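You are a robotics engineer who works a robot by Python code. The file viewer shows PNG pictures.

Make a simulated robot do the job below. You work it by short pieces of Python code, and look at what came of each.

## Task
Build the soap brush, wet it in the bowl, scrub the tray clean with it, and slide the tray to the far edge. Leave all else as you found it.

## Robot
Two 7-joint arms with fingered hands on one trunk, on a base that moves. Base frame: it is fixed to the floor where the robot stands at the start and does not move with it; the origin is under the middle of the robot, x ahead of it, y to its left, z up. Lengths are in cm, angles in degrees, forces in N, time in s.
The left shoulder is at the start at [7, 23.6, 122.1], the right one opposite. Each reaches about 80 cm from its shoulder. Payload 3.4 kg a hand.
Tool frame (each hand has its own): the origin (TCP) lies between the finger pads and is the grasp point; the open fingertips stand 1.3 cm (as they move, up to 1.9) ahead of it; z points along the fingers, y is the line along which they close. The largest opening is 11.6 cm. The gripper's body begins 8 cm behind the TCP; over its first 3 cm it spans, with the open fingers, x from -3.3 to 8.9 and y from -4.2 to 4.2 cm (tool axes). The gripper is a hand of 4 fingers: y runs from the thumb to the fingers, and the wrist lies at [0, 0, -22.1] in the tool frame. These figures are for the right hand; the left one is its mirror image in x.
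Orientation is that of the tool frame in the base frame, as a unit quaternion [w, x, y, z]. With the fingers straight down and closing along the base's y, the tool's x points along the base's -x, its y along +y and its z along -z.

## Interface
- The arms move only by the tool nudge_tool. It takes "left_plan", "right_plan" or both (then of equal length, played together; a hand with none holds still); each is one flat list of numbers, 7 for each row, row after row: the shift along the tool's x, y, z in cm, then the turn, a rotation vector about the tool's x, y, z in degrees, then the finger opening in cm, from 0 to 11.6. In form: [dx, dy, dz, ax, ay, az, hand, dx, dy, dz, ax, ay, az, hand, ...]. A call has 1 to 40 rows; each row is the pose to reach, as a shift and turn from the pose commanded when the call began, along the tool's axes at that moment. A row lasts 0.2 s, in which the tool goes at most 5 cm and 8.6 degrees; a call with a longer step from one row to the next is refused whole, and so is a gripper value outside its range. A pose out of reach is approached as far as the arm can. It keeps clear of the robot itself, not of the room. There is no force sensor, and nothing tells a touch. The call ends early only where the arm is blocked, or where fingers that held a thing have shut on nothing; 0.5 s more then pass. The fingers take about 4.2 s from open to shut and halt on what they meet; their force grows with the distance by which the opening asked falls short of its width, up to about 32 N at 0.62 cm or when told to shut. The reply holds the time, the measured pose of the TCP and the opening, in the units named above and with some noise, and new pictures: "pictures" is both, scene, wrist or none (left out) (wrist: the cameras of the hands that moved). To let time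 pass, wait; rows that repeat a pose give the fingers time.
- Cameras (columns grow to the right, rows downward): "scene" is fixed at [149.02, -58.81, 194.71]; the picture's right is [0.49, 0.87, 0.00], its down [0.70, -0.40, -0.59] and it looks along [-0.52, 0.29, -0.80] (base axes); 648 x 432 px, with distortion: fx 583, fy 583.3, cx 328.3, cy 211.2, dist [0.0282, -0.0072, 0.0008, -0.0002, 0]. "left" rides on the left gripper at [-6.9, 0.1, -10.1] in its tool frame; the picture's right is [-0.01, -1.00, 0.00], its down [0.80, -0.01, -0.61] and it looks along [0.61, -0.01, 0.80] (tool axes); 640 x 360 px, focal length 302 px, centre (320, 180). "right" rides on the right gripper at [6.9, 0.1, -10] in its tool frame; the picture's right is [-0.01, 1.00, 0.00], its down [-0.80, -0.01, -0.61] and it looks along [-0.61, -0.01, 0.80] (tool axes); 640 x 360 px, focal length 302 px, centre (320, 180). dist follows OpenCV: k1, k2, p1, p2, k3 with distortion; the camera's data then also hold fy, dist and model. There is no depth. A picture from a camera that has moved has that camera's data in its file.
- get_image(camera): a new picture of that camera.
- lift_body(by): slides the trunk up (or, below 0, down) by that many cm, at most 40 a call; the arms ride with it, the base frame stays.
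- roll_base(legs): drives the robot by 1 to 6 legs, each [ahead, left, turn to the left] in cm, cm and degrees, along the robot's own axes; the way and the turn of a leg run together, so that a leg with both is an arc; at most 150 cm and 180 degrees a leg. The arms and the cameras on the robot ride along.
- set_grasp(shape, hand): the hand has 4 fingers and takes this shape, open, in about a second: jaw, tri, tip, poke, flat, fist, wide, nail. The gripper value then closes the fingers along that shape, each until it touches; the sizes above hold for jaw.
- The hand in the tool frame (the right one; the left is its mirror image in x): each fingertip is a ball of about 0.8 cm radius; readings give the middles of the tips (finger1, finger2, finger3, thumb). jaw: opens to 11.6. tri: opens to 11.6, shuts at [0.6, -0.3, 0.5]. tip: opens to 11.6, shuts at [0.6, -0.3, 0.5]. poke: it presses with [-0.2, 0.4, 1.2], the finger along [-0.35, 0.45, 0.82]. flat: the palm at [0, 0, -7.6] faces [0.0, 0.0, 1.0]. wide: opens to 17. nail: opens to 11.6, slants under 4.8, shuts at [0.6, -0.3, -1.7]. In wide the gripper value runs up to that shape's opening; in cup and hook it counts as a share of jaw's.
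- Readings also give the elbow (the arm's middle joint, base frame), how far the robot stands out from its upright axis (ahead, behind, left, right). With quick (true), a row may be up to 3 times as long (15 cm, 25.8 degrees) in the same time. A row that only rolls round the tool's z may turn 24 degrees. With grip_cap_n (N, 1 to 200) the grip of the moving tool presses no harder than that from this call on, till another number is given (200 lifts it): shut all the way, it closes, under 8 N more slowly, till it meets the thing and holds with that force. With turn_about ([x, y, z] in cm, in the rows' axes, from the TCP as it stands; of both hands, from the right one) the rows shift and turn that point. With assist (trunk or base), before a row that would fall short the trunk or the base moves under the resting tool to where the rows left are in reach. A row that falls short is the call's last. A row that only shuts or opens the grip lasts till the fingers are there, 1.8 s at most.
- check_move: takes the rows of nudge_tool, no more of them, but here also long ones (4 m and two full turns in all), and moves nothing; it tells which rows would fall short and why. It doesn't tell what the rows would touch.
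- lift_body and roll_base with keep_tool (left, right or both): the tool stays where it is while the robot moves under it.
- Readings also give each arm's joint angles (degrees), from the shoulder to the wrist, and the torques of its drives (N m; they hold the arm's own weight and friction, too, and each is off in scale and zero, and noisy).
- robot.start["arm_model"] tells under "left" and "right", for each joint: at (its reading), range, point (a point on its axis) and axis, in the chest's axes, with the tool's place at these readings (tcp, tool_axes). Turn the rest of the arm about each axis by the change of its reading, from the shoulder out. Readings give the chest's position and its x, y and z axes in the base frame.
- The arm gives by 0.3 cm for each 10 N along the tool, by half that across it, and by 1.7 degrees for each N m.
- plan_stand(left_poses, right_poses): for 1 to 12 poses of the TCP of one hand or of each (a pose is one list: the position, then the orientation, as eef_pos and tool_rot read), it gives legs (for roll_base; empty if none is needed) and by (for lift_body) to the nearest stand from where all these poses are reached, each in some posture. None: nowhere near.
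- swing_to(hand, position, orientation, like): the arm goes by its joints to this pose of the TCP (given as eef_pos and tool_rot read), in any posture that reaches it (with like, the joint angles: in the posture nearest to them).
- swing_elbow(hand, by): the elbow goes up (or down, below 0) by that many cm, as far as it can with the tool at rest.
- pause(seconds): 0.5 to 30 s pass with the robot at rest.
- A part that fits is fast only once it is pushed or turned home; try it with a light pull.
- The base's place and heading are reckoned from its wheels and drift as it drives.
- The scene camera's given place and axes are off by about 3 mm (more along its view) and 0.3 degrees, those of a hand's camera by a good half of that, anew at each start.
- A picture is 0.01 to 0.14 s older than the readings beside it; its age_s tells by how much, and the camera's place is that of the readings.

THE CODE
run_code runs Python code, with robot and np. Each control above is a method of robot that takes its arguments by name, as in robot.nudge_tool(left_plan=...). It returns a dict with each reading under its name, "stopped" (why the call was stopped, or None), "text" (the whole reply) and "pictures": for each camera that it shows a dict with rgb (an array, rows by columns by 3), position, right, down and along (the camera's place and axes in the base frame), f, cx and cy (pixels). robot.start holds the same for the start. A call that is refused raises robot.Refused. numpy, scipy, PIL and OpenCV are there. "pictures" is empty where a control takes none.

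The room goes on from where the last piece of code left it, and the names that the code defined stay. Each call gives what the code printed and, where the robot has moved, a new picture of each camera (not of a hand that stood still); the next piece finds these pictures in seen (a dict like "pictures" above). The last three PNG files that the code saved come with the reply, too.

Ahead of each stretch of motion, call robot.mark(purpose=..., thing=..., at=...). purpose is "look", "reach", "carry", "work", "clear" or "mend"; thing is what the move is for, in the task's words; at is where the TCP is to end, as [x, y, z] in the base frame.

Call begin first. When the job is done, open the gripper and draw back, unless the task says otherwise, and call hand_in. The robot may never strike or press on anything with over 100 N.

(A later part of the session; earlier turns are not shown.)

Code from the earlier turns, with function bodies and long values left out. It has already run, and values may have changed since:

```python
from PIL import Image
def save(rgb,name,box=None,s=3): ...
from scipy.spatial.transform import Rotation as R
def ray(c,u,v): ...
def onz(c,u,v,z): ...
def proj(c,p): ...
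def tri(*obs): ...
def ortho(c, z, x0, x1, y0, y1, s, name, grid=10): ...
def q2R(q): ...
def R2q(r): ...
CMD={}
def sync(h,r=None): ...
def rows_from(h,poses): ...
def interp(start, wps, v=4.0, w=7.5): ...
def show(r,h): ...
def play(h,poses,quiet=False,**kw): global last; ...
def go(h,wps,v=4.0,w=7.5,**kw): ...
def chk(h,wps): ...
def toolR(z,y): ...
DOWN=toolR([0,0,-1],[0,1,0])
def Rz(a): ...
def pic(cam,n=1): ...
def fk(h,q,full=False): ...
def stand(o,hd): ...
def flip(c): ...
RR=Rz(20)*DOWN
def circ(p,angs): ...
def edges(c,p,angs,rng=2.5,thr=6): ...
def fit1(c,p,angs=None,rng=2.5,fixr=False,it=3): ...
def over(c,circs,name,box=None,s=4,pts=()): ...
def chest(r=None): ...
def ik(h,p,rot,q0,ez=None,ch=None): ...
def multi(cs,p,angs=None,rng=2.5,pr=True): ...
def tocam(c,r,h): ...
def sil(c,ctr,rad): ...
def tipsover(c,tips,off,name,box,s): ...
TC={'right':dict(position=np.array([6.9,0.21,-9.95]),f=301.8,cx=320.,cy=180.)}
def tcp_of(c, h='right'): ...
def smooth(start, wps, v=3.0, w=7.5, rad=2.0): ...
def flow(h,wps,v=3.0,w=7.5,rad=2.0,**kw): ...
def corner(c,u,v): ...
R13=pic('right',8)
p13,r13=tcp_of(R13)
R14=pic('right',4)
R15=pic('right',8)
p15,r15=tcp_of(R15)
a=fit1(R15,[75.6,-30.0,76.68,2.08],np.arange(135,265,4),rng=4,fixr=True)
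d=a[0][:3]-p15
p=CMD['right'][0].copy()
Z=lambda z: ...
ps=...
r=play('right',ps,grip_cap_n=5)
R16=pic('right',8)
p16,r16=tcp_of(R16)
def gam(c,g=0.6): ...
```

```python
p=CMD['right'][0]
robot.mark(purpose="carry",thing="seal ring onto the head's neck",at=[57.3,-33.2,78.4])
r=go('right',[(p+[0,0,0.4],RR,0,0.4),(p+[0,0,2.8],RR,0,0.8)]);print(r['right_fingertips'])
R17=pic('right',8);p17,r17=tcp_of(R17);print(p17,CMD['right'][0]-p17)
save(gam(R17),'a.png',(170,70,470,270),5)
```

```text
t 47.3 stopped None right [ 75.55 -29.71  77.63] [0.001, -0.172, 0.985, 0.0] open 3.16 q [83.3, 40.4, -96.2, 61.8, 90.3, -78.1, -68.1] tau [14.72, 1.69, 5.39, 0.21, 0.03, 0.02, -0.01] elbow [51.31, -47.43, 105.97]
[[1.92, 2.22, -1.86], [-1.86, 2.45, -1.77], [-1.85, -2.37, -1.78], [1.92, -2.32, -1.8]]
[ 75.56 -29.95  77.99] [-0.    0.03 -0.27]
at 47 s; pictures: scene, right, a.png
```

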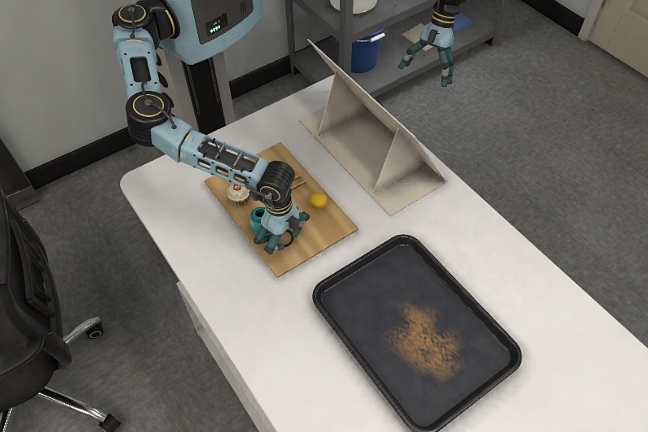

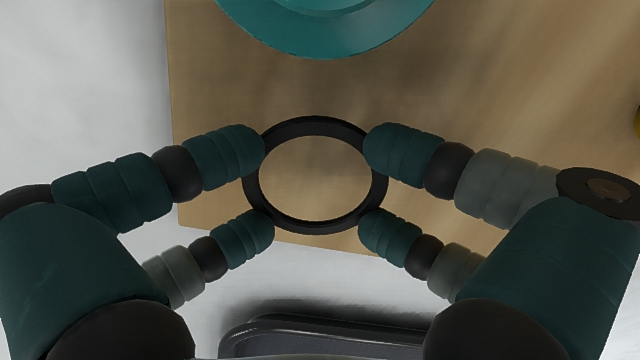

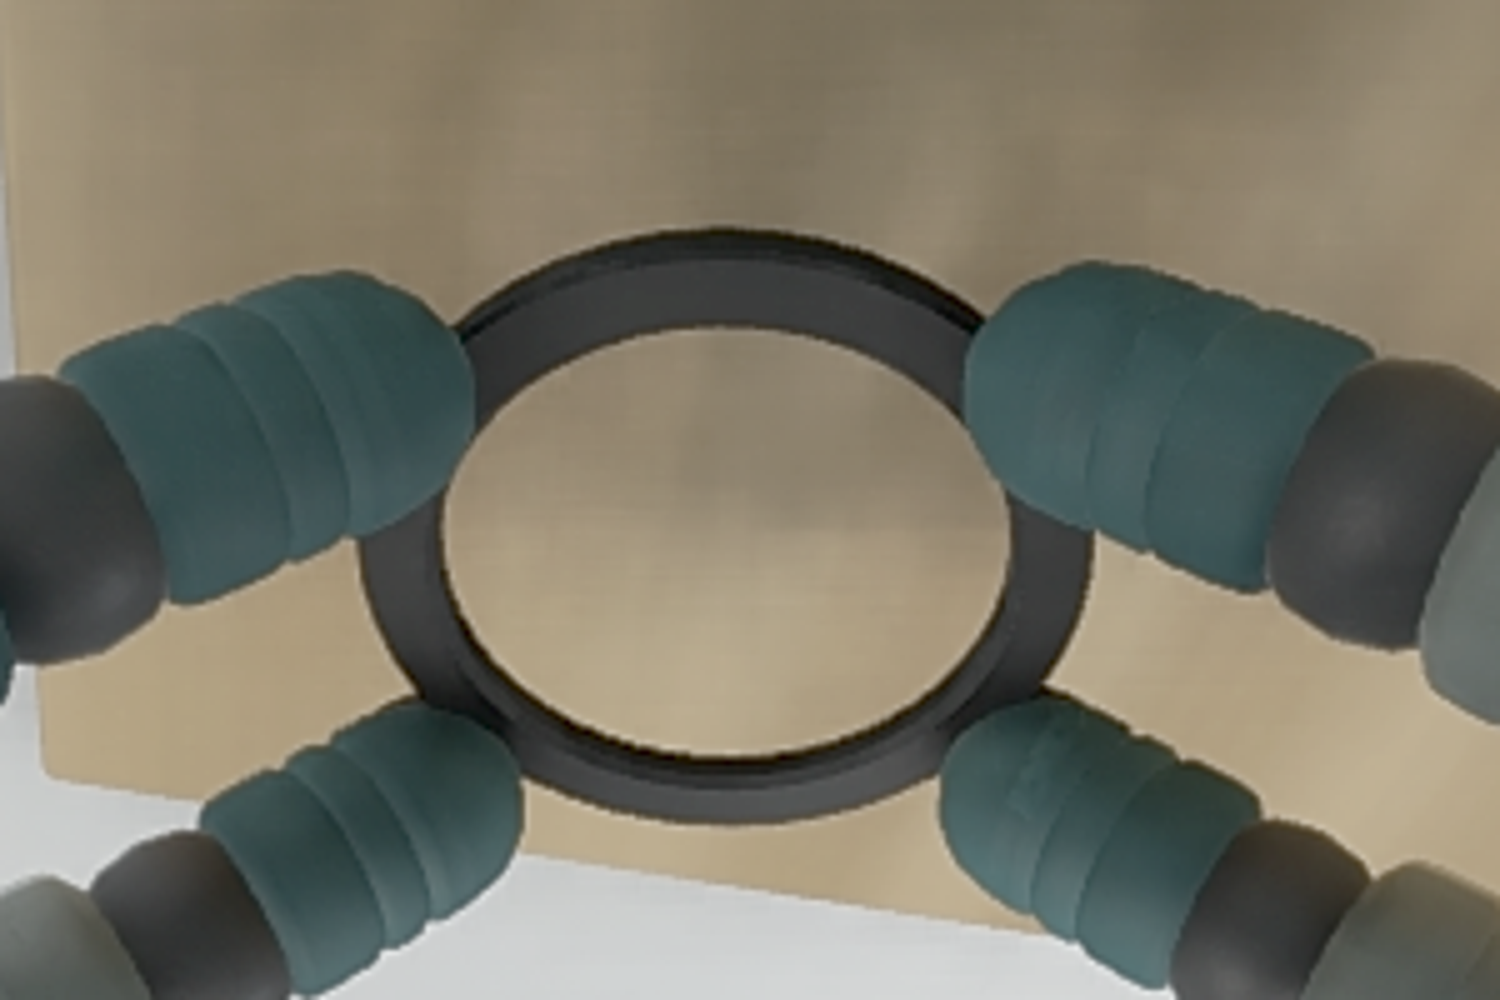

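```python
def ringtool(c):
    pt,rt=tcp_of(c);g=pt+rt.apply([0.03,-0.02,-1.27])
    a=fit1(c,list(g)+[2.08],np.arange(160,240,3),rng=3,fixr=True);b=fit1(c,list(g)+[2.67],np.arange(-5,45,3),rng=3,fixr=True)
    return a[0],b[0],rt.inv().apply(a[0][:3]-pt)
print(ringtool(R17))
DC=np.array([-0.06,0.10,-0.24])
tgt=np.array([57.35,-33.44,81.5-1.0])+DC
p=CMD['right'][0]
r=flow('right',[([p[0],p[1],84.3],RR,0),([tgt[0],tgt[1],84.3],RR,0),(tgt,RR,0)],v=1.6,rad=1.5)
R18=pic('right',8);p18,r18=tcp_of(R18);print(p18,CMD['right'][0]-p18,r['right_fingertips'])
print(ringtool(R18))
H=[57.35,-33.44]
print('flange',fit1(R18,H+[79.25,2.87],np.arange(140,260,4),rng=3,fixr=True))
print('valve',fit1(R18,H+[83.1,.83],np.arange(-60,100,4),rng=5))
over(R18,[H+[80.92,1.06],H+[80.92,1.92],H+[79.25,2.87]],'a.png',(190,40,450,270),5)
```

```text
(array([ 75.54, -29.99,  79.26,   2.08]), array([ 75.54, -30.  ,  79.26,   2.67]), array([ 0.03, -0.03, -1.27]))
t 52.2 stopped None right [ 57.23 -33.16  80.2 ] [0.001, -0.172, 0.985, 0.0] open 3.11 q [85.4, 71.3, -98.1, 120.1, 82.2, -79.9, -40.2] tau [8.14, 0.73, 5.7, 0.8, -0.07, 0.14, 0.06] elbow [44.01, -60.21, 108.03]
[ 57.26 -33.34  80.35] [ 0.03  0.   -0.09] [[1.92, 2.22, -1.86], [-1.94, 2.28, -1.84], [-1.93, -2.41, -1.73], [1.85, -2.33, -1.67]]
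(array([ 57.24, -33.44,  81.62,   2.08]), array([ 57.3 , -33.37,  81.62,   2.67]), array([ 0.06, -0.09, -1.27]))
flange (array([ 57.25, -33.43,  79.25,   2.87]), 0.011, 26)
valve (array([ 57.32, -33.4 ,  83.1 ,   0.85]), 0.005, 40)
at 52 s; pictures: scene, right, a.png
```

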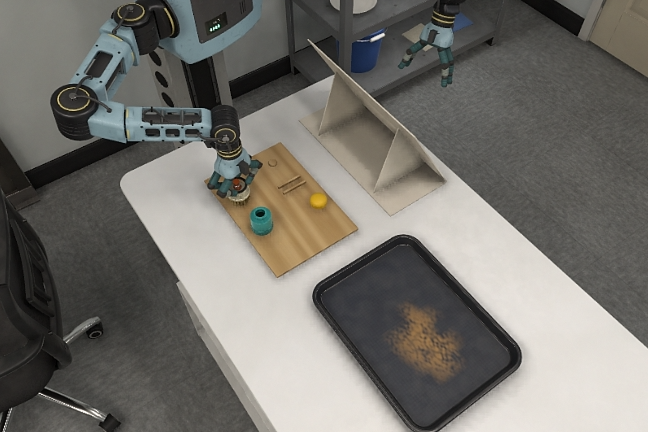

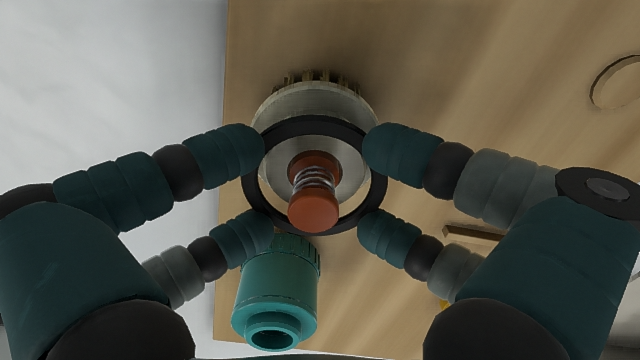

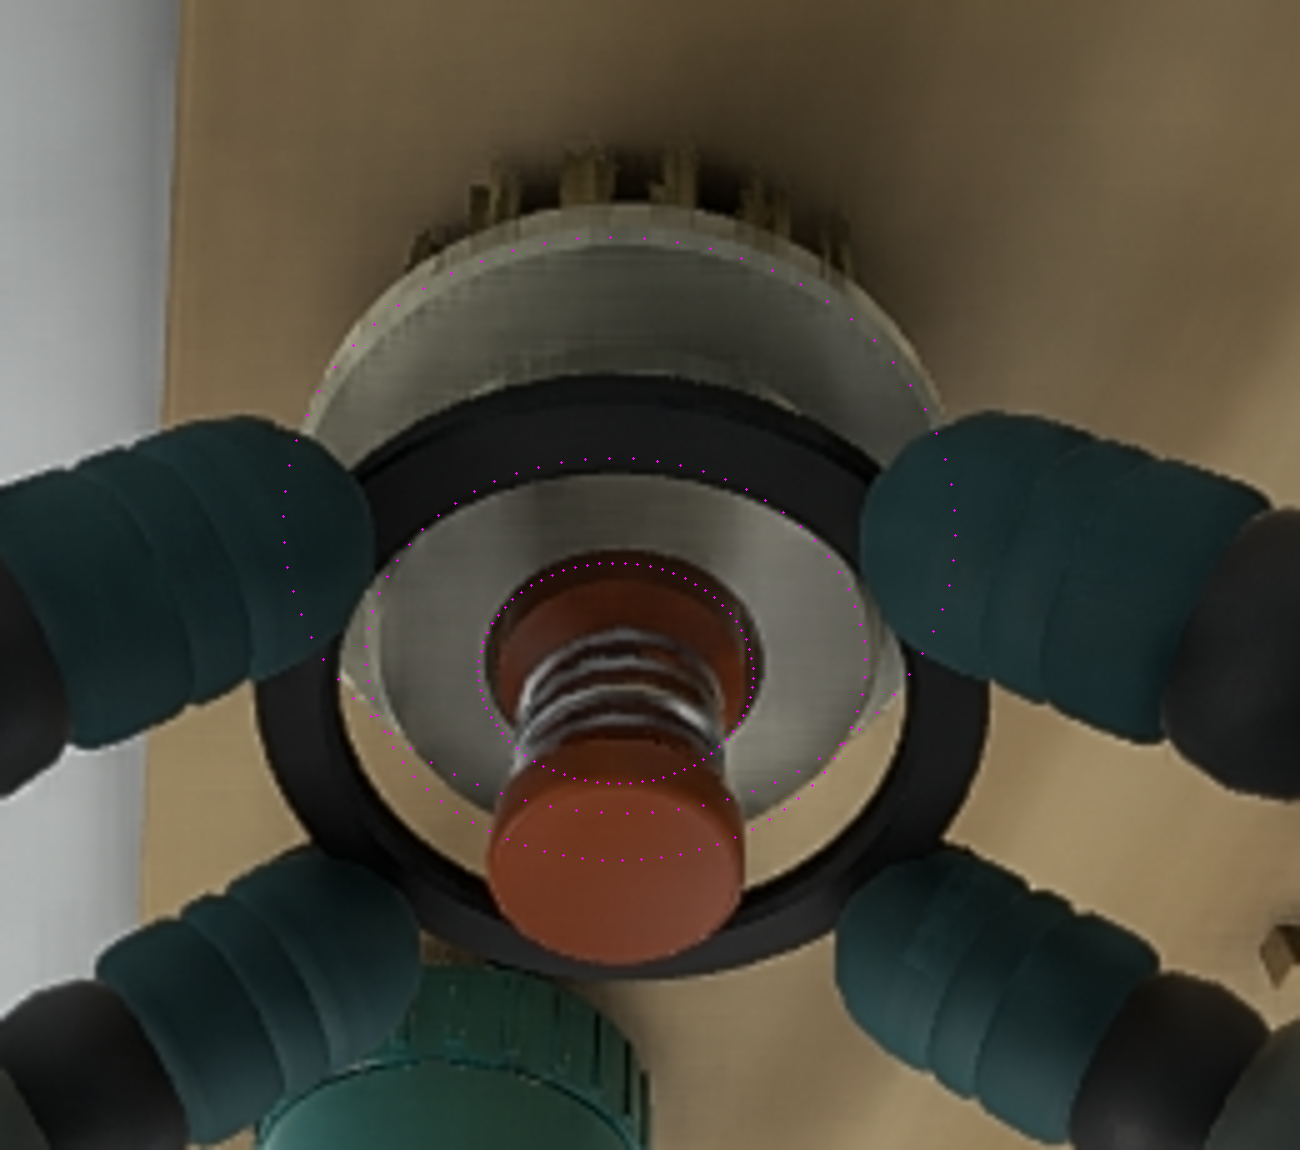

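```python
h=fit1(R18,[57.24,-33.44,80.92,1.05],np.arange(110,290,4),rng=2);print(h)
d=h[0][:2]-np.array([57.24,-33.38]);print(d)
p=CMD['right'][0]+np.append(np.clip(d,-.1,.1),0)
r=go('right',[(p-[0,0,0.3],RR,0,0.3),(p-[0,0,1.9],RR,0,0.33)]);print(r['right_fingertips'])
R19=pic('right',8);p19,r19=tcp_of(R19);print(p19,CMD['right'][0]-p19)
save(gam(R19,.8),'a.png',(190,60,450,290),5)
```

```text
(array([ 57.23, -33.42,  80.92,   1.07]), 0.004, 45)
[-0.01 -0.04]
t 53.9 stopped None right [ 57.27 -33.12  78.42] [0.001, -0.172, 0.985, 0.0] open 3.11 q [83.2, 70.6, -99.1, 119.0, 80.2, -77.5, -40.1] tau [7.96, 1.89, 5.39, 1.19, -0.06, 0.08, 0.03] elbow [43.94, -59.89, 107.69]
[[1.92, 2.22, -1.86], [-1.94, 2.28, -1.84], [-1.93, -2.41, -1.73], [1.85, -2.33, -1.67]]
[ 57.38 -33.3   78.52] [-0.09 -0.08 -0.16]
at 54 s; pictures: scene, right, a.png
```

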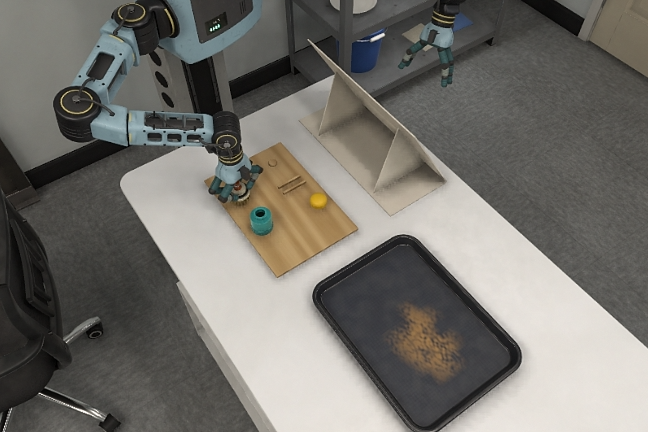

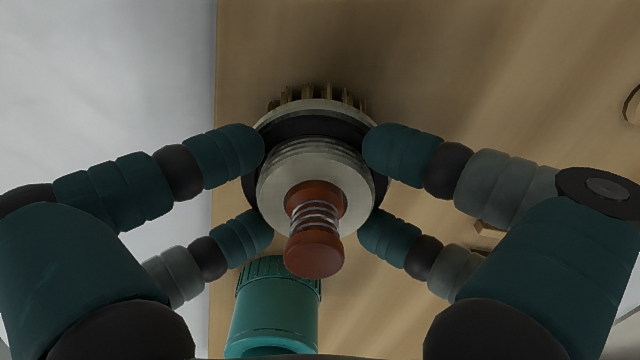

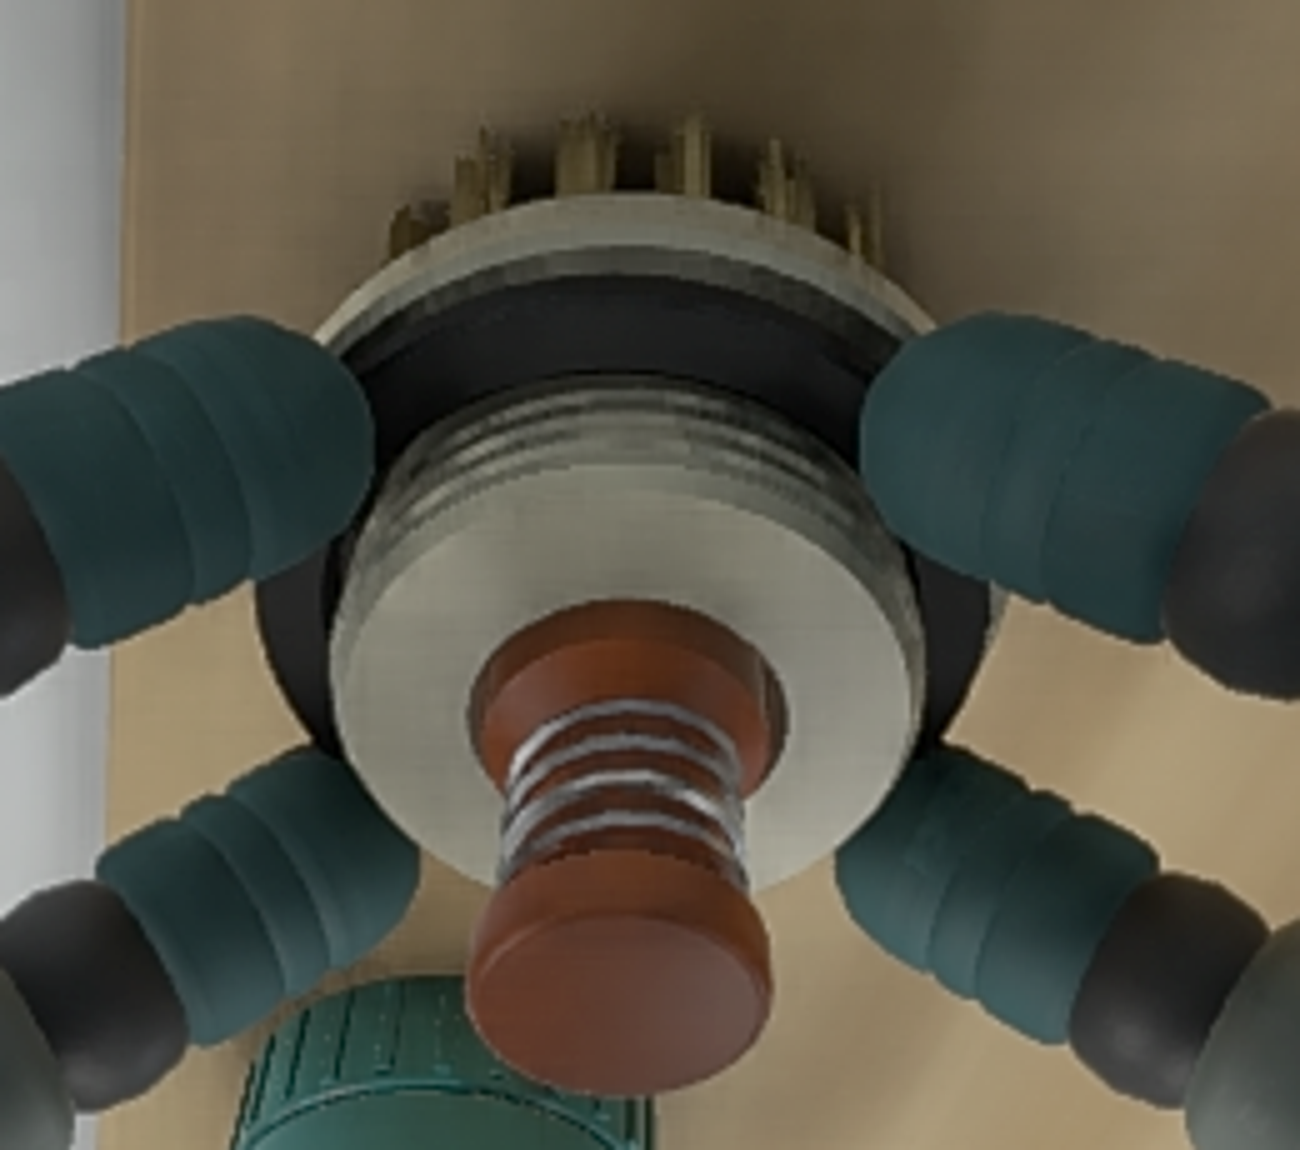

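```python
p=CMD['right'][0]
robot.mark(purpose="clear",thing="seal ring",at=[float(p[0]),float(p[1]),86.])
r=play('right',[(p+[0,0,.1],RR,5.6),(p+[0,0,.1],RR,5.7)]+[(p+[0,0,z],RR,8) for z in (1,2.5,4.5,6.5,7.6)])
R20=pic('right',8)
TK=np.array([68.41,-32.25,80.8]);DC=np.array([-0.05,0.02,-0.2])
robot.mark(purpose="reach",thing="tank of the soap brush",at=(TK+DC).tolist())
r=robot.set_grasp(shape='jaw',hand='right');last=r
CMD['right'][2]=6.5
tg=TK+DC
r=flow('right',[([tg[0],tg[1],86],RR,6.5),(tg,RR,6.5)],v=1.5,rad=2.0,grip_cap_n=200)
R21=pic('right',8);p21,r21=tcp_of(R21);print(p21,CMD['right'][0]-p21,r['right_fingertips'])
a=fit1(R21,[68.41,-32.25,82.19,1.17],rng=4);print(a,r21.inv().apply(a[0][:3]-p21))
T=list(a[0][:2])
save(gam(R20,.8),'a.png',(220,20,420,190),6)
over(R21,[T+[82.19,1.55],T+[81.3,2.5],T+[78.1,2.55],T+[76.42,2.7]],'b.png',(170,60,470,300),5)
```

```text
t 56.6 stopped None right [ 57.39 -33.17  85.79] [0.001, -0.172, 0.985, 0.0] open 7.99 q [93.3, 72.7, -95.7, 121.8, 89.3, -87.2, -40.7] tau [8.85, -0.07, 5.87, 0.08, 0.05, 0.02, 0.04] elbow [43.63, -60.69, 109.7]
t 60.2 stopped None right [ 68.42 -31.91  80.47] [0.0, -0.172, 0.985, -0.001] open 6.47 q [87.9, 56.8, -98.1, 90.7, 88.6, -80.0, -55.6] tau [11.32, 1.38, 6.06, 0.52, -0.08, 0.17, 0.04] elbow [48.6, -54.6, 107.88]
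[ 68.33 -32.26  80.66] [ 0.03  0.03 -0.06] [[1.91, 3.96, 0.55], [-1.92, 4.04, 0.47], [-1.88, -3.94, 0.49], [1.95, -4.12, 0.56]]
(array([ 68.18, -32.28,  82.19,   1.18]), 0.003, 90) [ 0.14  0.03 -1.53]
at 60 s; pictures: scene, right, a.png, b.png
```

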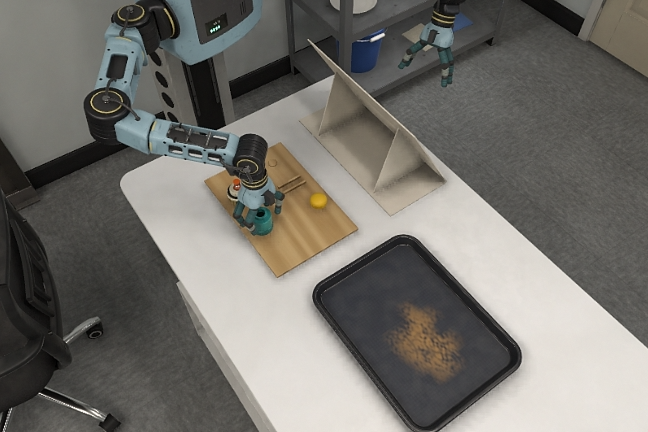

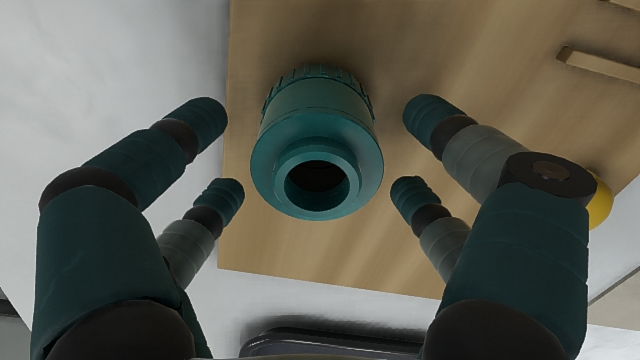

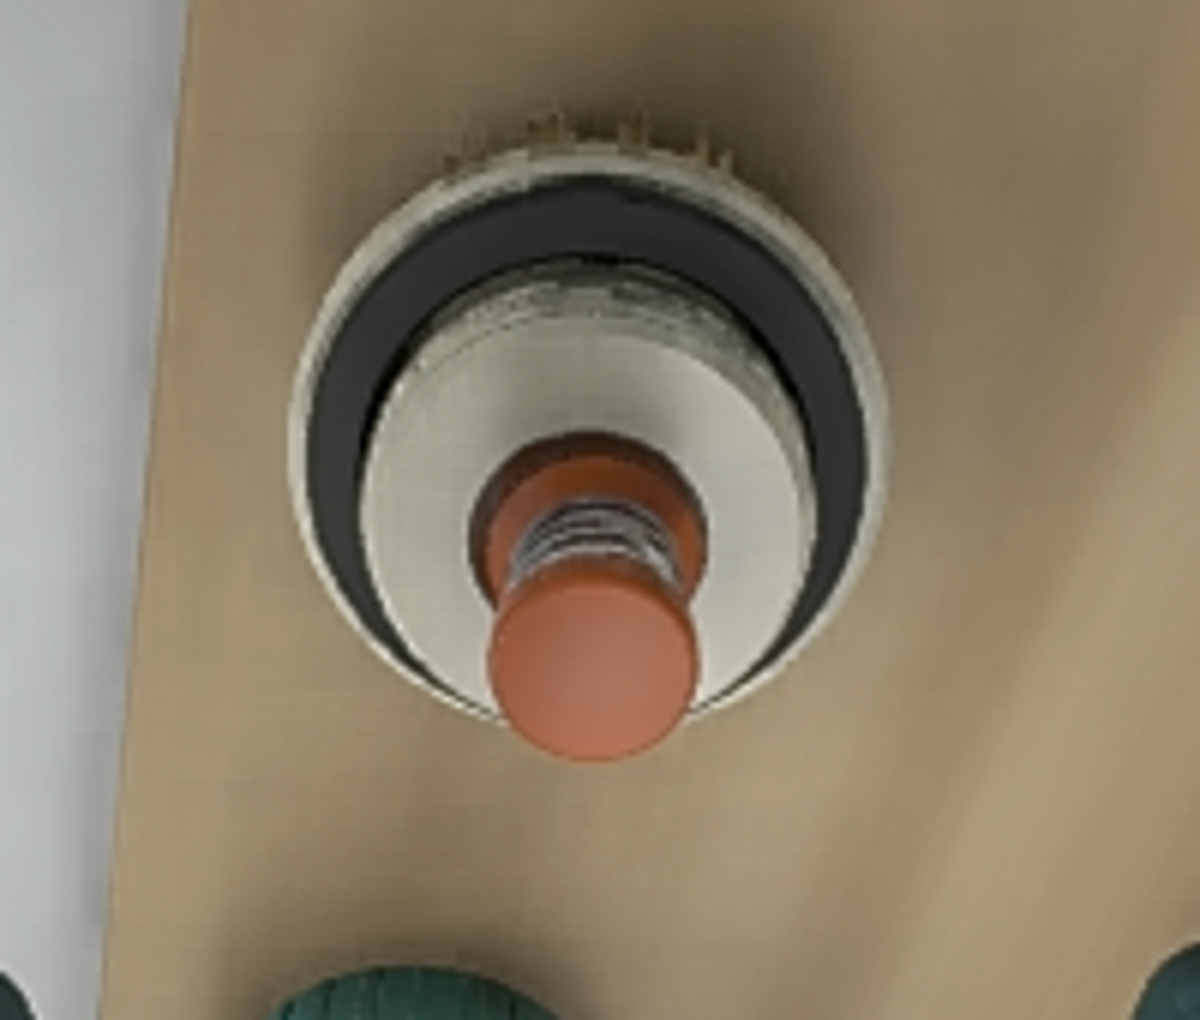

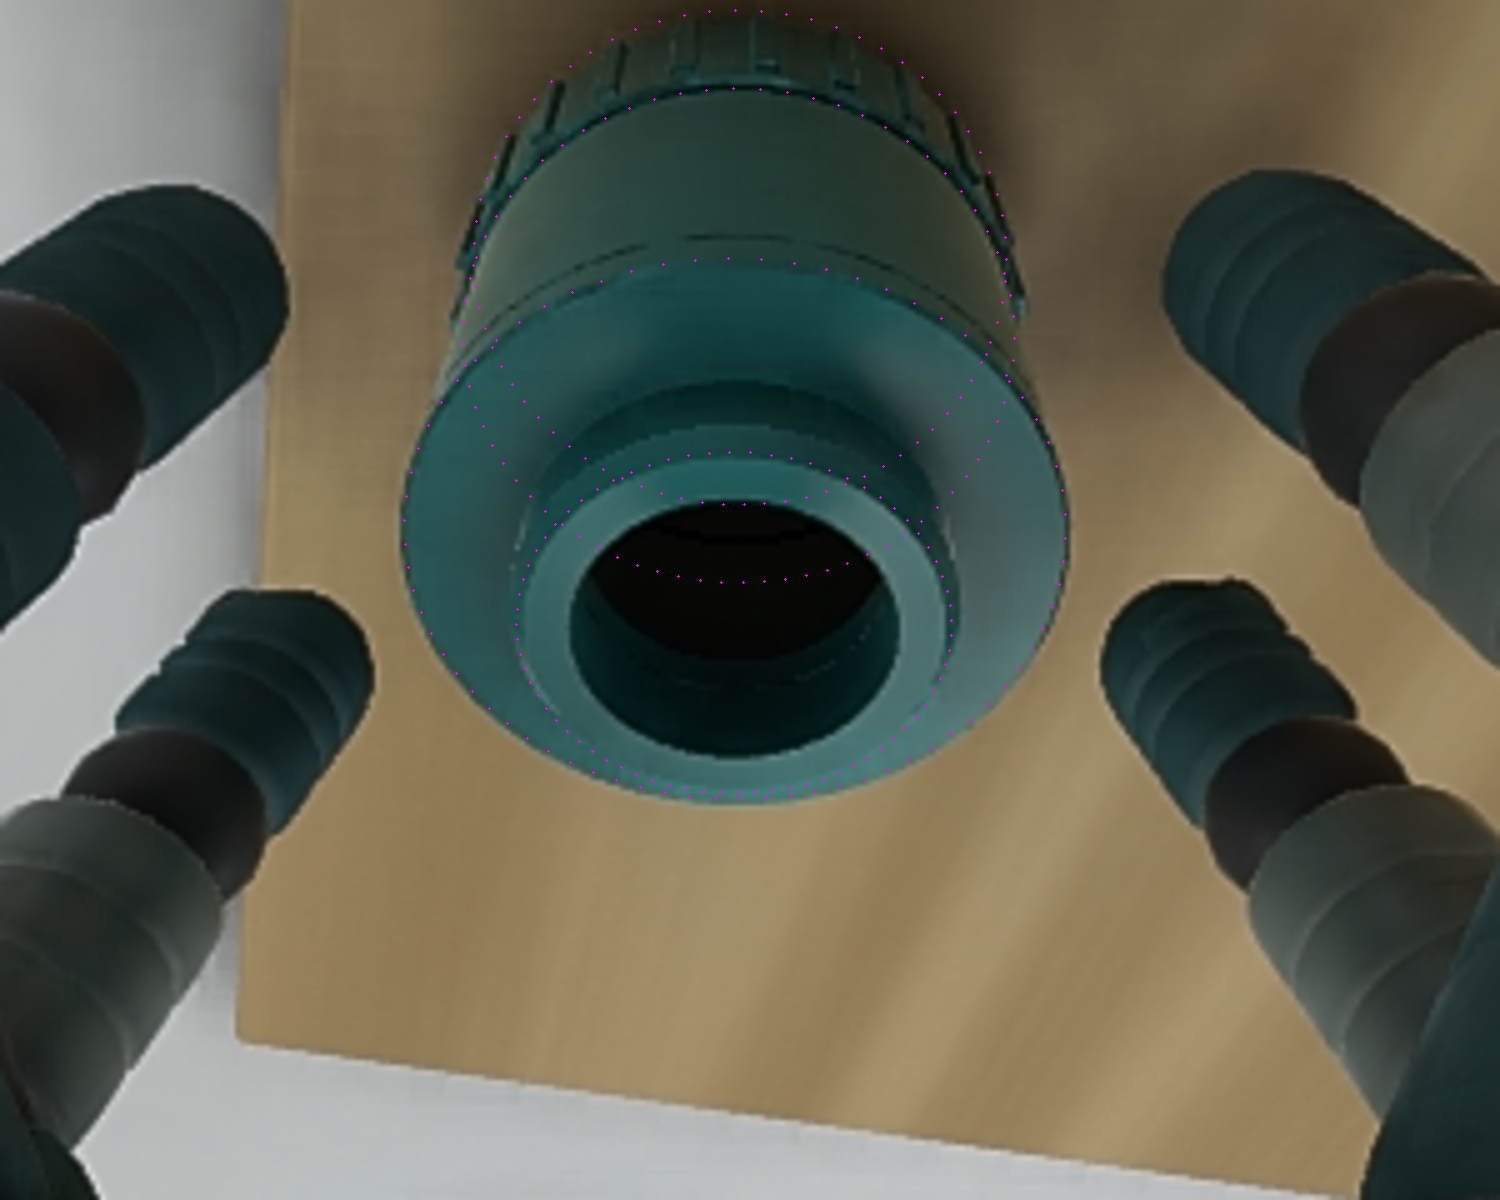

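```python
p=CMD['right'][0]+RR.apply([0.1,0.02,0])
r=play('right',[(p,RR,5.5),(p,RR,0),(p,RR,0)]);print(r['right_fingertips'])
R22=pic('right',8);p22,r22=tcp_of(R22)
a=fit1(R22,list(p22+r22.apply([0,0,-1.5]))+[1.17],rng=4);print(a,r22.inv().apply(a[0][:3]-p22))
ZG=p[2]
RS=Rz(140)*DOWN
tg=np.array([57.28,-33.40,ZG+5.1])
robot.mark(purpose="carry",thing="tank onto the brush head",at=(tg-[0,0,1]).tolist())
r=flow('right',[([p[0],p[1],ZG+8.3],Rz(55)*DOWN,0),([tg[0],tg[1],ZG+8.3],Rz(128)*DOWN,0),(tg,RS,0)],v=1.8,w=8,rad=1.6)
R23=pic('right',8);p23,r23=tcp_of(R23);print(p23,CMD['right'][0]-p23,r['right_fingertips'],(RS.inv()*r23).as_rotvec(degrees=True))
a=fit1(R23,list(p23+r23.apply([0,0,-1.5]))+[1.17],rng=4);print(a,r23.inv().apply(a[0][:3]-p23))
H=[57.3,-33.42]
over(R23,[H+[79.25,2.87],H+[79.52,2.67]],'a.png',(220,20,420,190),6)
S3=pic('scene',8);save(S3['rgb'],'b.png',(200,130,280,220),10)
```

```text
t 62.5 stopped None right [ 68.37 -31.91  80.49] [0.001, -0.172, 0.985, 0.0] open 3.3 q [87.9, 56.9, -98.1, 90.9, 88.5, -80.0, -55.5] tau [11.89, 1.09, 6.19, 0.35, 0.01, 0.09, 0.03] elbow [48.6, -54.6, 107.88]
[[1.92, 2.13, 0.36], [-1.84, 2.38, 0.42], [-1.92, -2.41, 0.35], [1.97, -2.01, 0.25]]
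(array([ 68.33, -32.34,  82.19,   1.18]), 0.007, 90) [-0.02 -0.08 -1.5 ]
t 66.4 stopped None right [ 57.33 -33.16  85.6 ] [0.0, 0.94, -0.342, 0.002] open 3.29 q [94.3, 72.7, -96.4, 122.1, 89.5, -87.2, -160.5] tau [8.12, -0.24, 5.82, 0.06, -0.14, 0.21, 0.0] elbow [43.67, -60.62, 109.41]
[ 57.35 -33.18  85.79] [-0.07 -0.22 -0.09] [[1.92, 2.13, 0.36], [-1.84, 2.38, 0.42], [-1.92, -2.41, 0.35], [2.03, -2.0, 0.35]] [0.1  0.27 0.12]
(array([ 57.37, -33.1 ,  87.29,   1.18]), 0.008, 90) [-0.03 -0.08 -1.5 ]
at 66 s; pictures: scene, right, a.png, b.png
```

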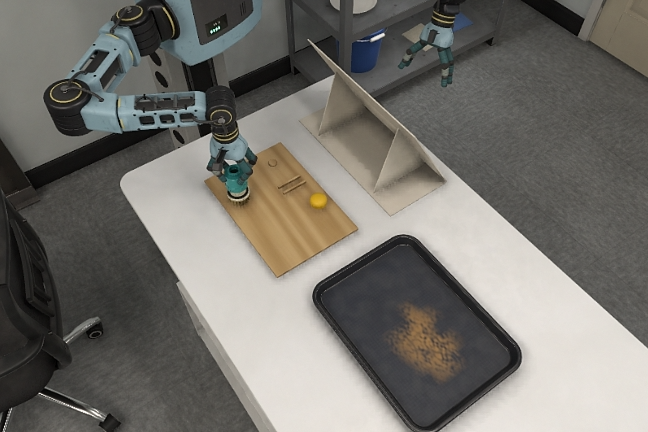

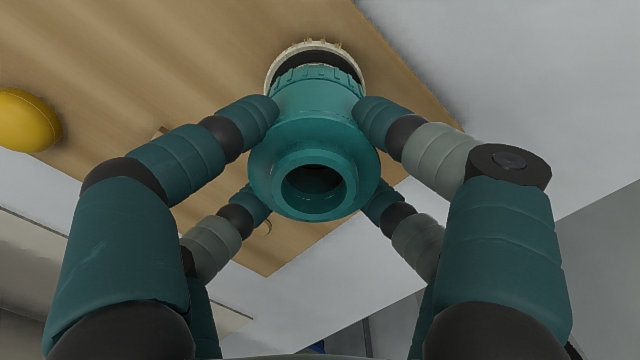

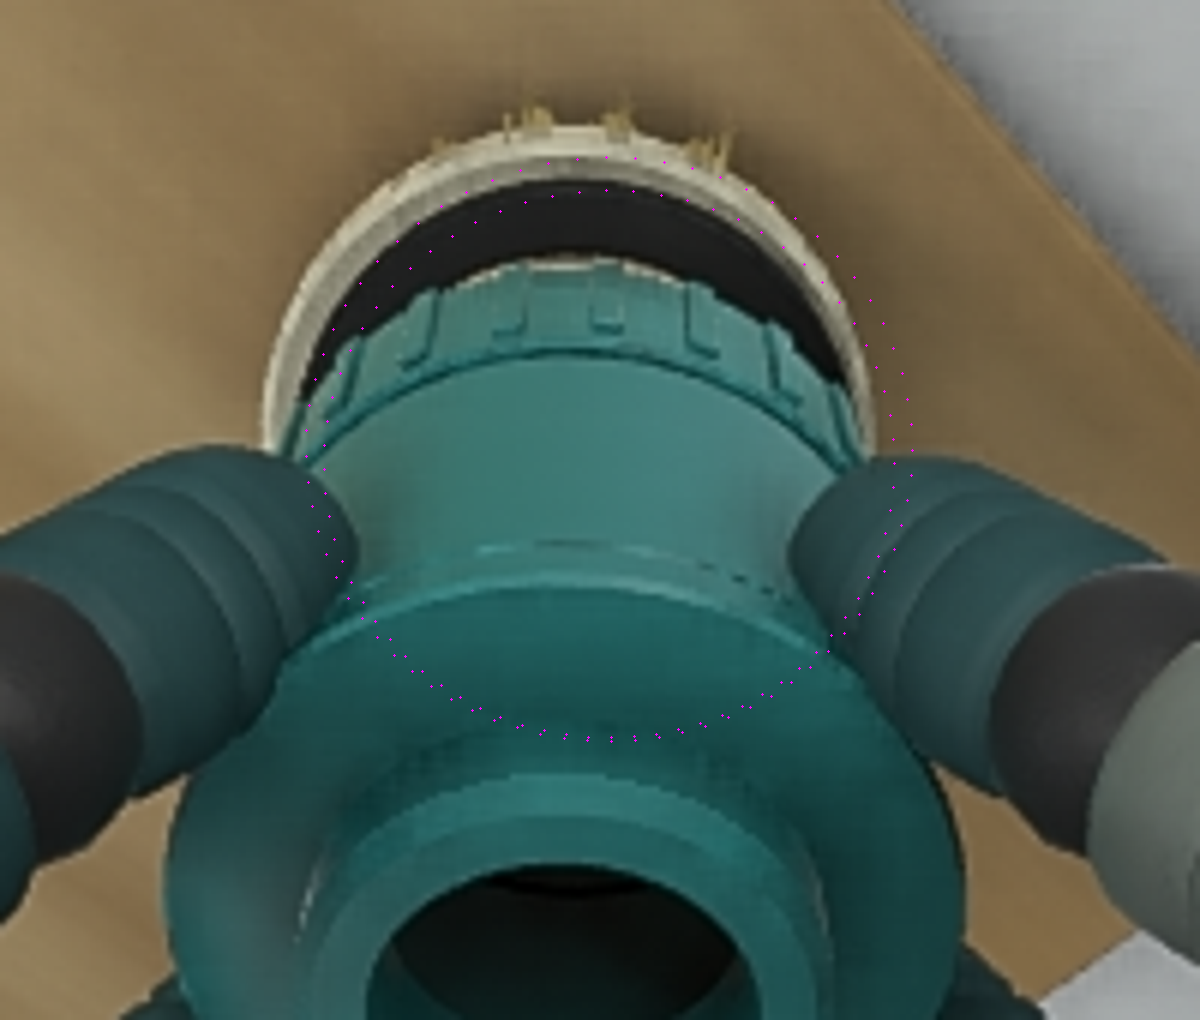

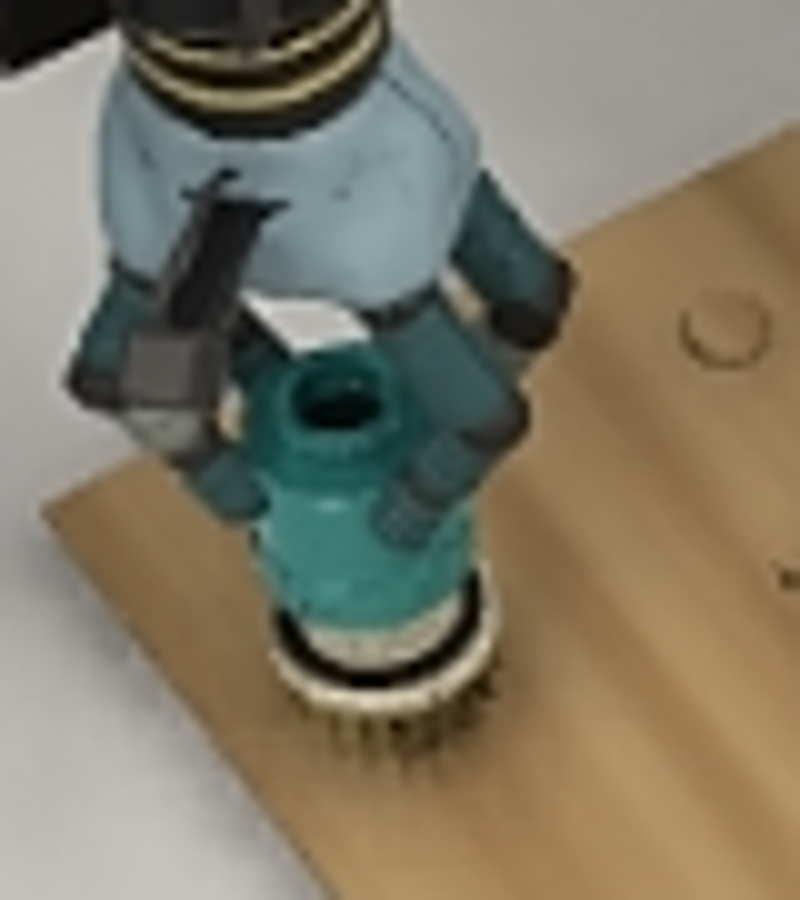

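```python
print('R20 hole',fit1(R20,[57.3,-33.42,80.92,1.06],np.arange(110,290,4),rng=3))
print('R20 ring',fit1(R20,[57.3,-33.42,79.25,2.67],np.arange(140,260,3),rng=2.5,fixr=True))
print('R20 flange',fit1(R20,[57.3,-33.42,78.6,2.9],np.arange(145,255,3),rng=2,fixr=True))
print('R20 tcp',tcp_of(R20)[0])
a=fit1(R23,[57.57,-33.15,79.25,2.67],np.arange(265,375,3),rng=2.5,fixr=True);print('R23 ring',a,r23.inv().apply(a[0][:3]-p23))
b=fit1(R23,[57.57,-33.15,78.6,2.9],np.arange(265,375,3),rng=2,fixr=True);print('R23 flange',b,r23.inv().apply(b[0][:3]-p23))
for c,(pp,rr),an in ((R21,(p21,r21),200),(R22,(p22,r22),200),(R23,(p23,r23),320)):
    k=fit1(c,list(pp+rr.apply([0.14 if c is R21 else 0,0,2.6]))+[2.55],np.arange(an-45,an+45,3),rng=3,fixr=True);print('knurl top',k[1:],rr.inv().apply(k[0][:3]-pp))
```

```text
R20 hole (array([ 57.31, -33.35,  80.92,   1.07]), 0.005, 45)
R20 ring (array([ 57.29, -33.44,  79.25,   2.67]), 0.015, 29)
R20 flange (array([ 57.36, -33.33,  78.6 ,   2.9 ]), 0.005, 32)
R20 tcp [ 57.36 -33.36  86.  ]
R23 ring (array([ 57.53, -33.2 ,  79.25,   2.67]), 0.004, 35) [ 0.12 -0.09  6.54]
R23 flange (array([ 57.62, -33.18,  78.6 ,   2.9 ]), 0.006, 36) [ 0.18 -0.16  7.19]
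knurl top (0.009, 30) [0.12 0.04 2.6 ]
knurl top (0.004, 28) [ 0.07 -0.08  2.6 ]
knurl top (0.004, 29) [ 0.06 -0.07  2.6 ]
at 66 s; pictures: none, as the robot has not moved
```

```python
p=CMD['right'][0]+RS.apply([0.03,-0.09,0]);Z0=p[2]
r=go('right',[(p-[0,0,.3],RS,0,.35),(p-[0,0,1.2],RS,0,.3)]);print(r['right_fingertips'])
R24=pic('right',8);p24,r24=tcp_of(R24);print(p24,CMD['right'][0]-p24)
def tankin(c):
    pp,rr=tcp_of(c);a=fit1(c,list(pp+rr.apply([0,0,-1.5]))+[1.17],rng=5)
    z=-9.95+(8.45)*1.178/a[0][3];q=rr.inv().apply(a[0][:3]-pp);q=TC['right']['position']+(q-TC['right']['position'])*1.178/a[0][3]
    return q,pp+rr.apply(q)
print(tankin(R23),tankin(R24))
save(R24['rgb'],'a.png',(220,20,420,130),7)
```

```text
t 67.8 stopped None right [ 57.47 -33.21  84.49] [-0.001, 0.939, -0.343, 0.002] open 3.3 q [92.9, 72.4, -97.1, 121.6, 88.1, -85.6, -160.5] tau [8.18, 0.89, 5.59, 0.58, 0.08, 0.08, 0.04] elbow [43.77, -60.48, 109.02]
[[1.92, 2.13, 0.36], [-1.84, 2.38, 0.42], [-1.92, -2.41, 0.35], [1.95, -2.08, 0.29]]
[ 57.54 -33.15  84.79] [-0.18 -0.2  -0.29]
(array([-0.02, -0.08, -1.51]), array([ 57.38, -33.1 ,  87.3 ])) (array([-0.01, -0.08, -1.53]), array([ 57.57, -33.08,  86.32]))
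at 68 s; pictures: scene, right, a.png
```

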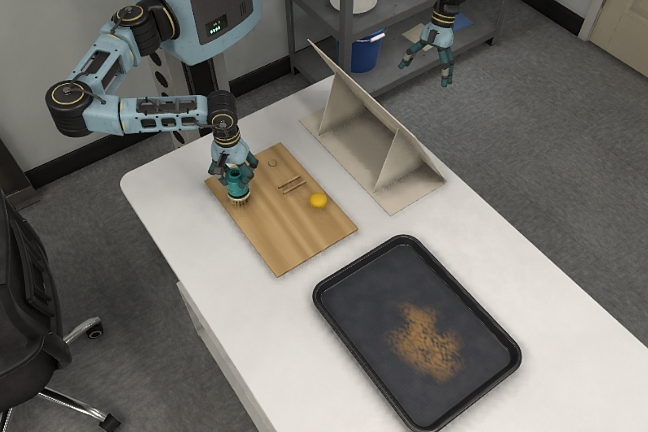

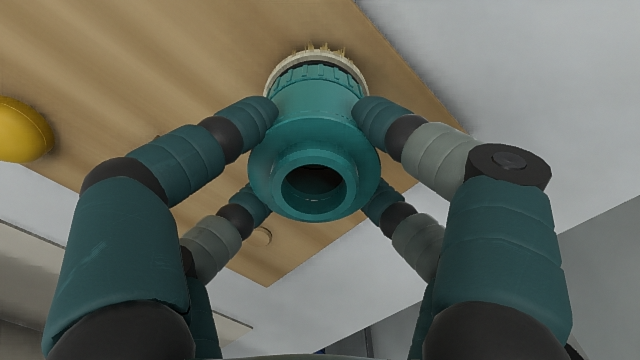

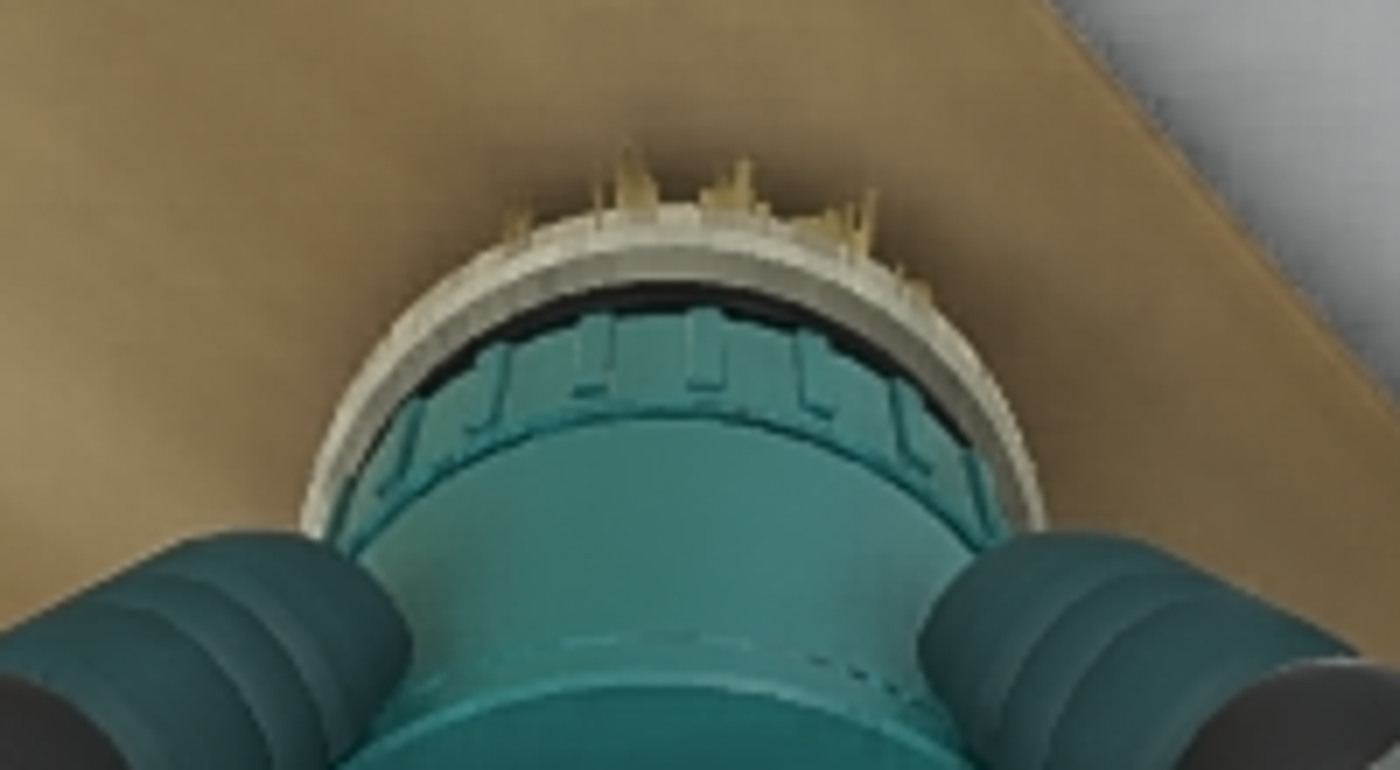

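```python
p=CMD['right'][0]
r=go('right',[(p-[0,0,.65],RS,0,.22)]);print(r['right_fingertips'])
R25=pic('right',8);p25,r25=tcp_of(R25);print(p25,CMD['right'][0]-p25)
print(tankin(R25))
save(R25['rgb'],'a.png',(220,20,420,130),7)
```

```text
t 69.1 stopped None right [ 57.47 -33.11  84.42] [-0.001, 0.939, -0.343, 0.002] open 3.28 q [92.5, 72.3, -97.1, 121.1, 87.9, -85.4, -160.7] tau [3.47, -0.11, 1.6, 0.51, 0.22, 0.02, 0.02] elbow [43.77, -60.48, 109.02]
[[1.92, 2.13, 0.36], [-1.84, 2.38, 0.42], [-1.92, -2.41, 0.35], [1.95, -2.08, 0.29]]
[ 57.5  -33.04  84.58] [-0.14 -0.31 -0.73]
(array([ 0.03, -0.1 , -1.6 ]), array([ 57.57, -32.98,  86.18]))
at 69 s; pictures: scene, a.png
```

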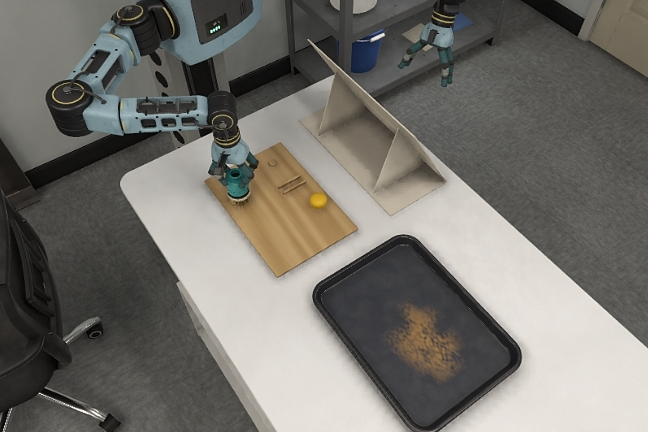

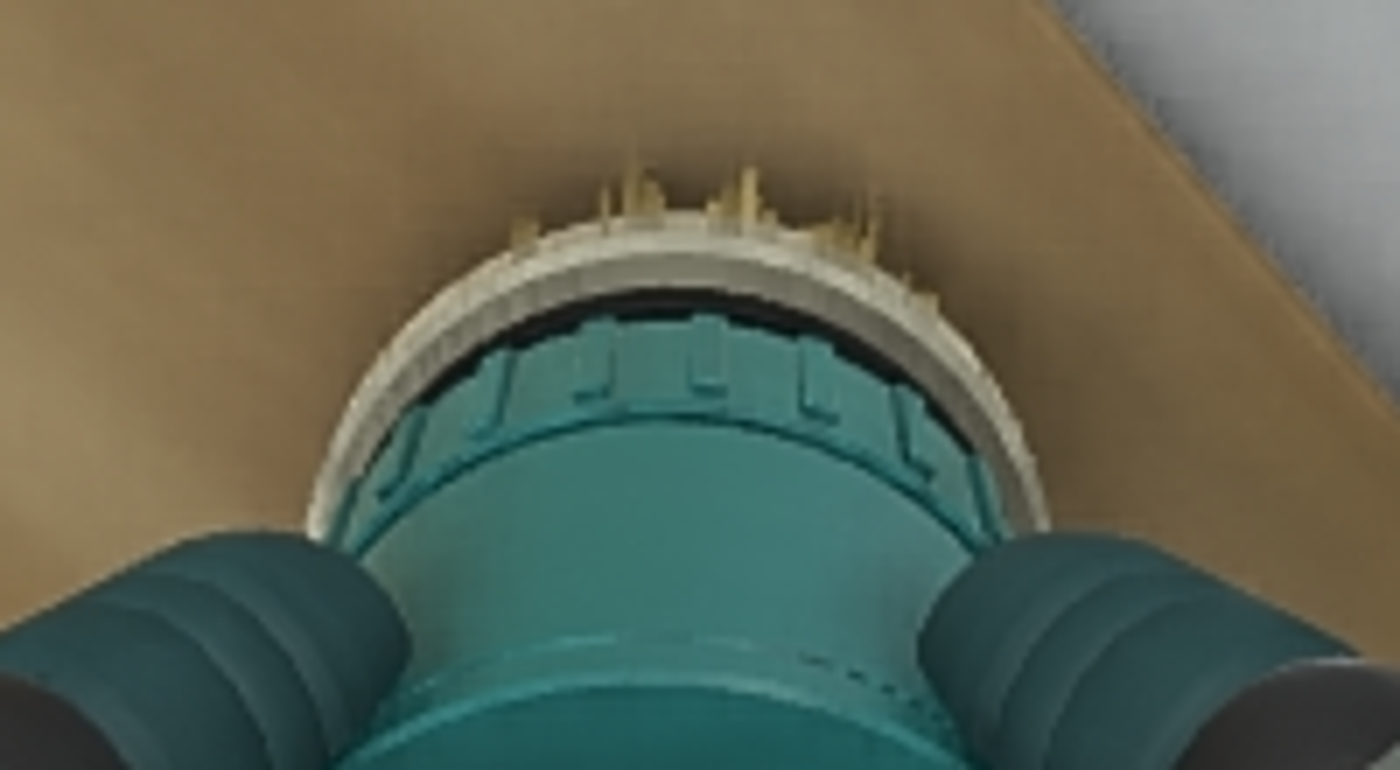

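```python
def turn(h,deg,dz=0,g=0,step=20):
    p,r0,_=CMD[h];n=int(np.ceil(abs(deg)/step))
    return [(p+[0,0,dz*i/n],r0*R.from_euler('z',deg*i/n,degrees=True),g) for i in range(1,n+1)]
robot.mark(purpose="work",thing="screw the tank tight on the head",at=(CMD['right'][0]-[0,0,.5]).tolist())
try:
    r=play('right',turn('right',120,-0.1))
except robot.Refused as e:
    print(e);r=play('right',turn('right',120,0))
print(r['right_fingertips'])
R26=pic('right',8);p26,r26=tcp_of(R26);print(p26,CMD['right'][0]-p26)
print(tankin(R26))
def stack(cs,box,s,name):
    ims=[np.array(Image.fromarray(c['rgb']).crop(box).resize((int((box[2]-box[0])*s),int((box[3]-box[1])*s)),Image.BICUBIC)) for c in cs]
    Image.fromarray(np.vstack(ims)).save(name)
stack([R20,R26],(240,30,400,100),8,'a.png')
```

```text
t 71.0 stopped None right [ 57.34 -33.02  84.19] [0.005, -0.174, 0.985, -0.002] open 3.28 q [91.9, 72.2, -97.2, 121.4, 87.2, -84.8, -40.6] tau [4.13, 1.19, 2.46, -0.16, -0.57, 0.18, 0.06] elbow [43.64, -60.57, 109.1]
[[1.92, 2.13, 0.36], [-1.84, 2.38, 0.42], [-1.92, -2.41, 0.35], [1.98, -2.0, 0.19]]
[ 57.27 -33.27  84.54] [ 0.09 -0.08 -0.79]
(array([ 0.05, -0.08, -1.62]), array([ 57.24, -33.36,  86.16]))
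at 71 s; pictures: scene, right, a.png
```

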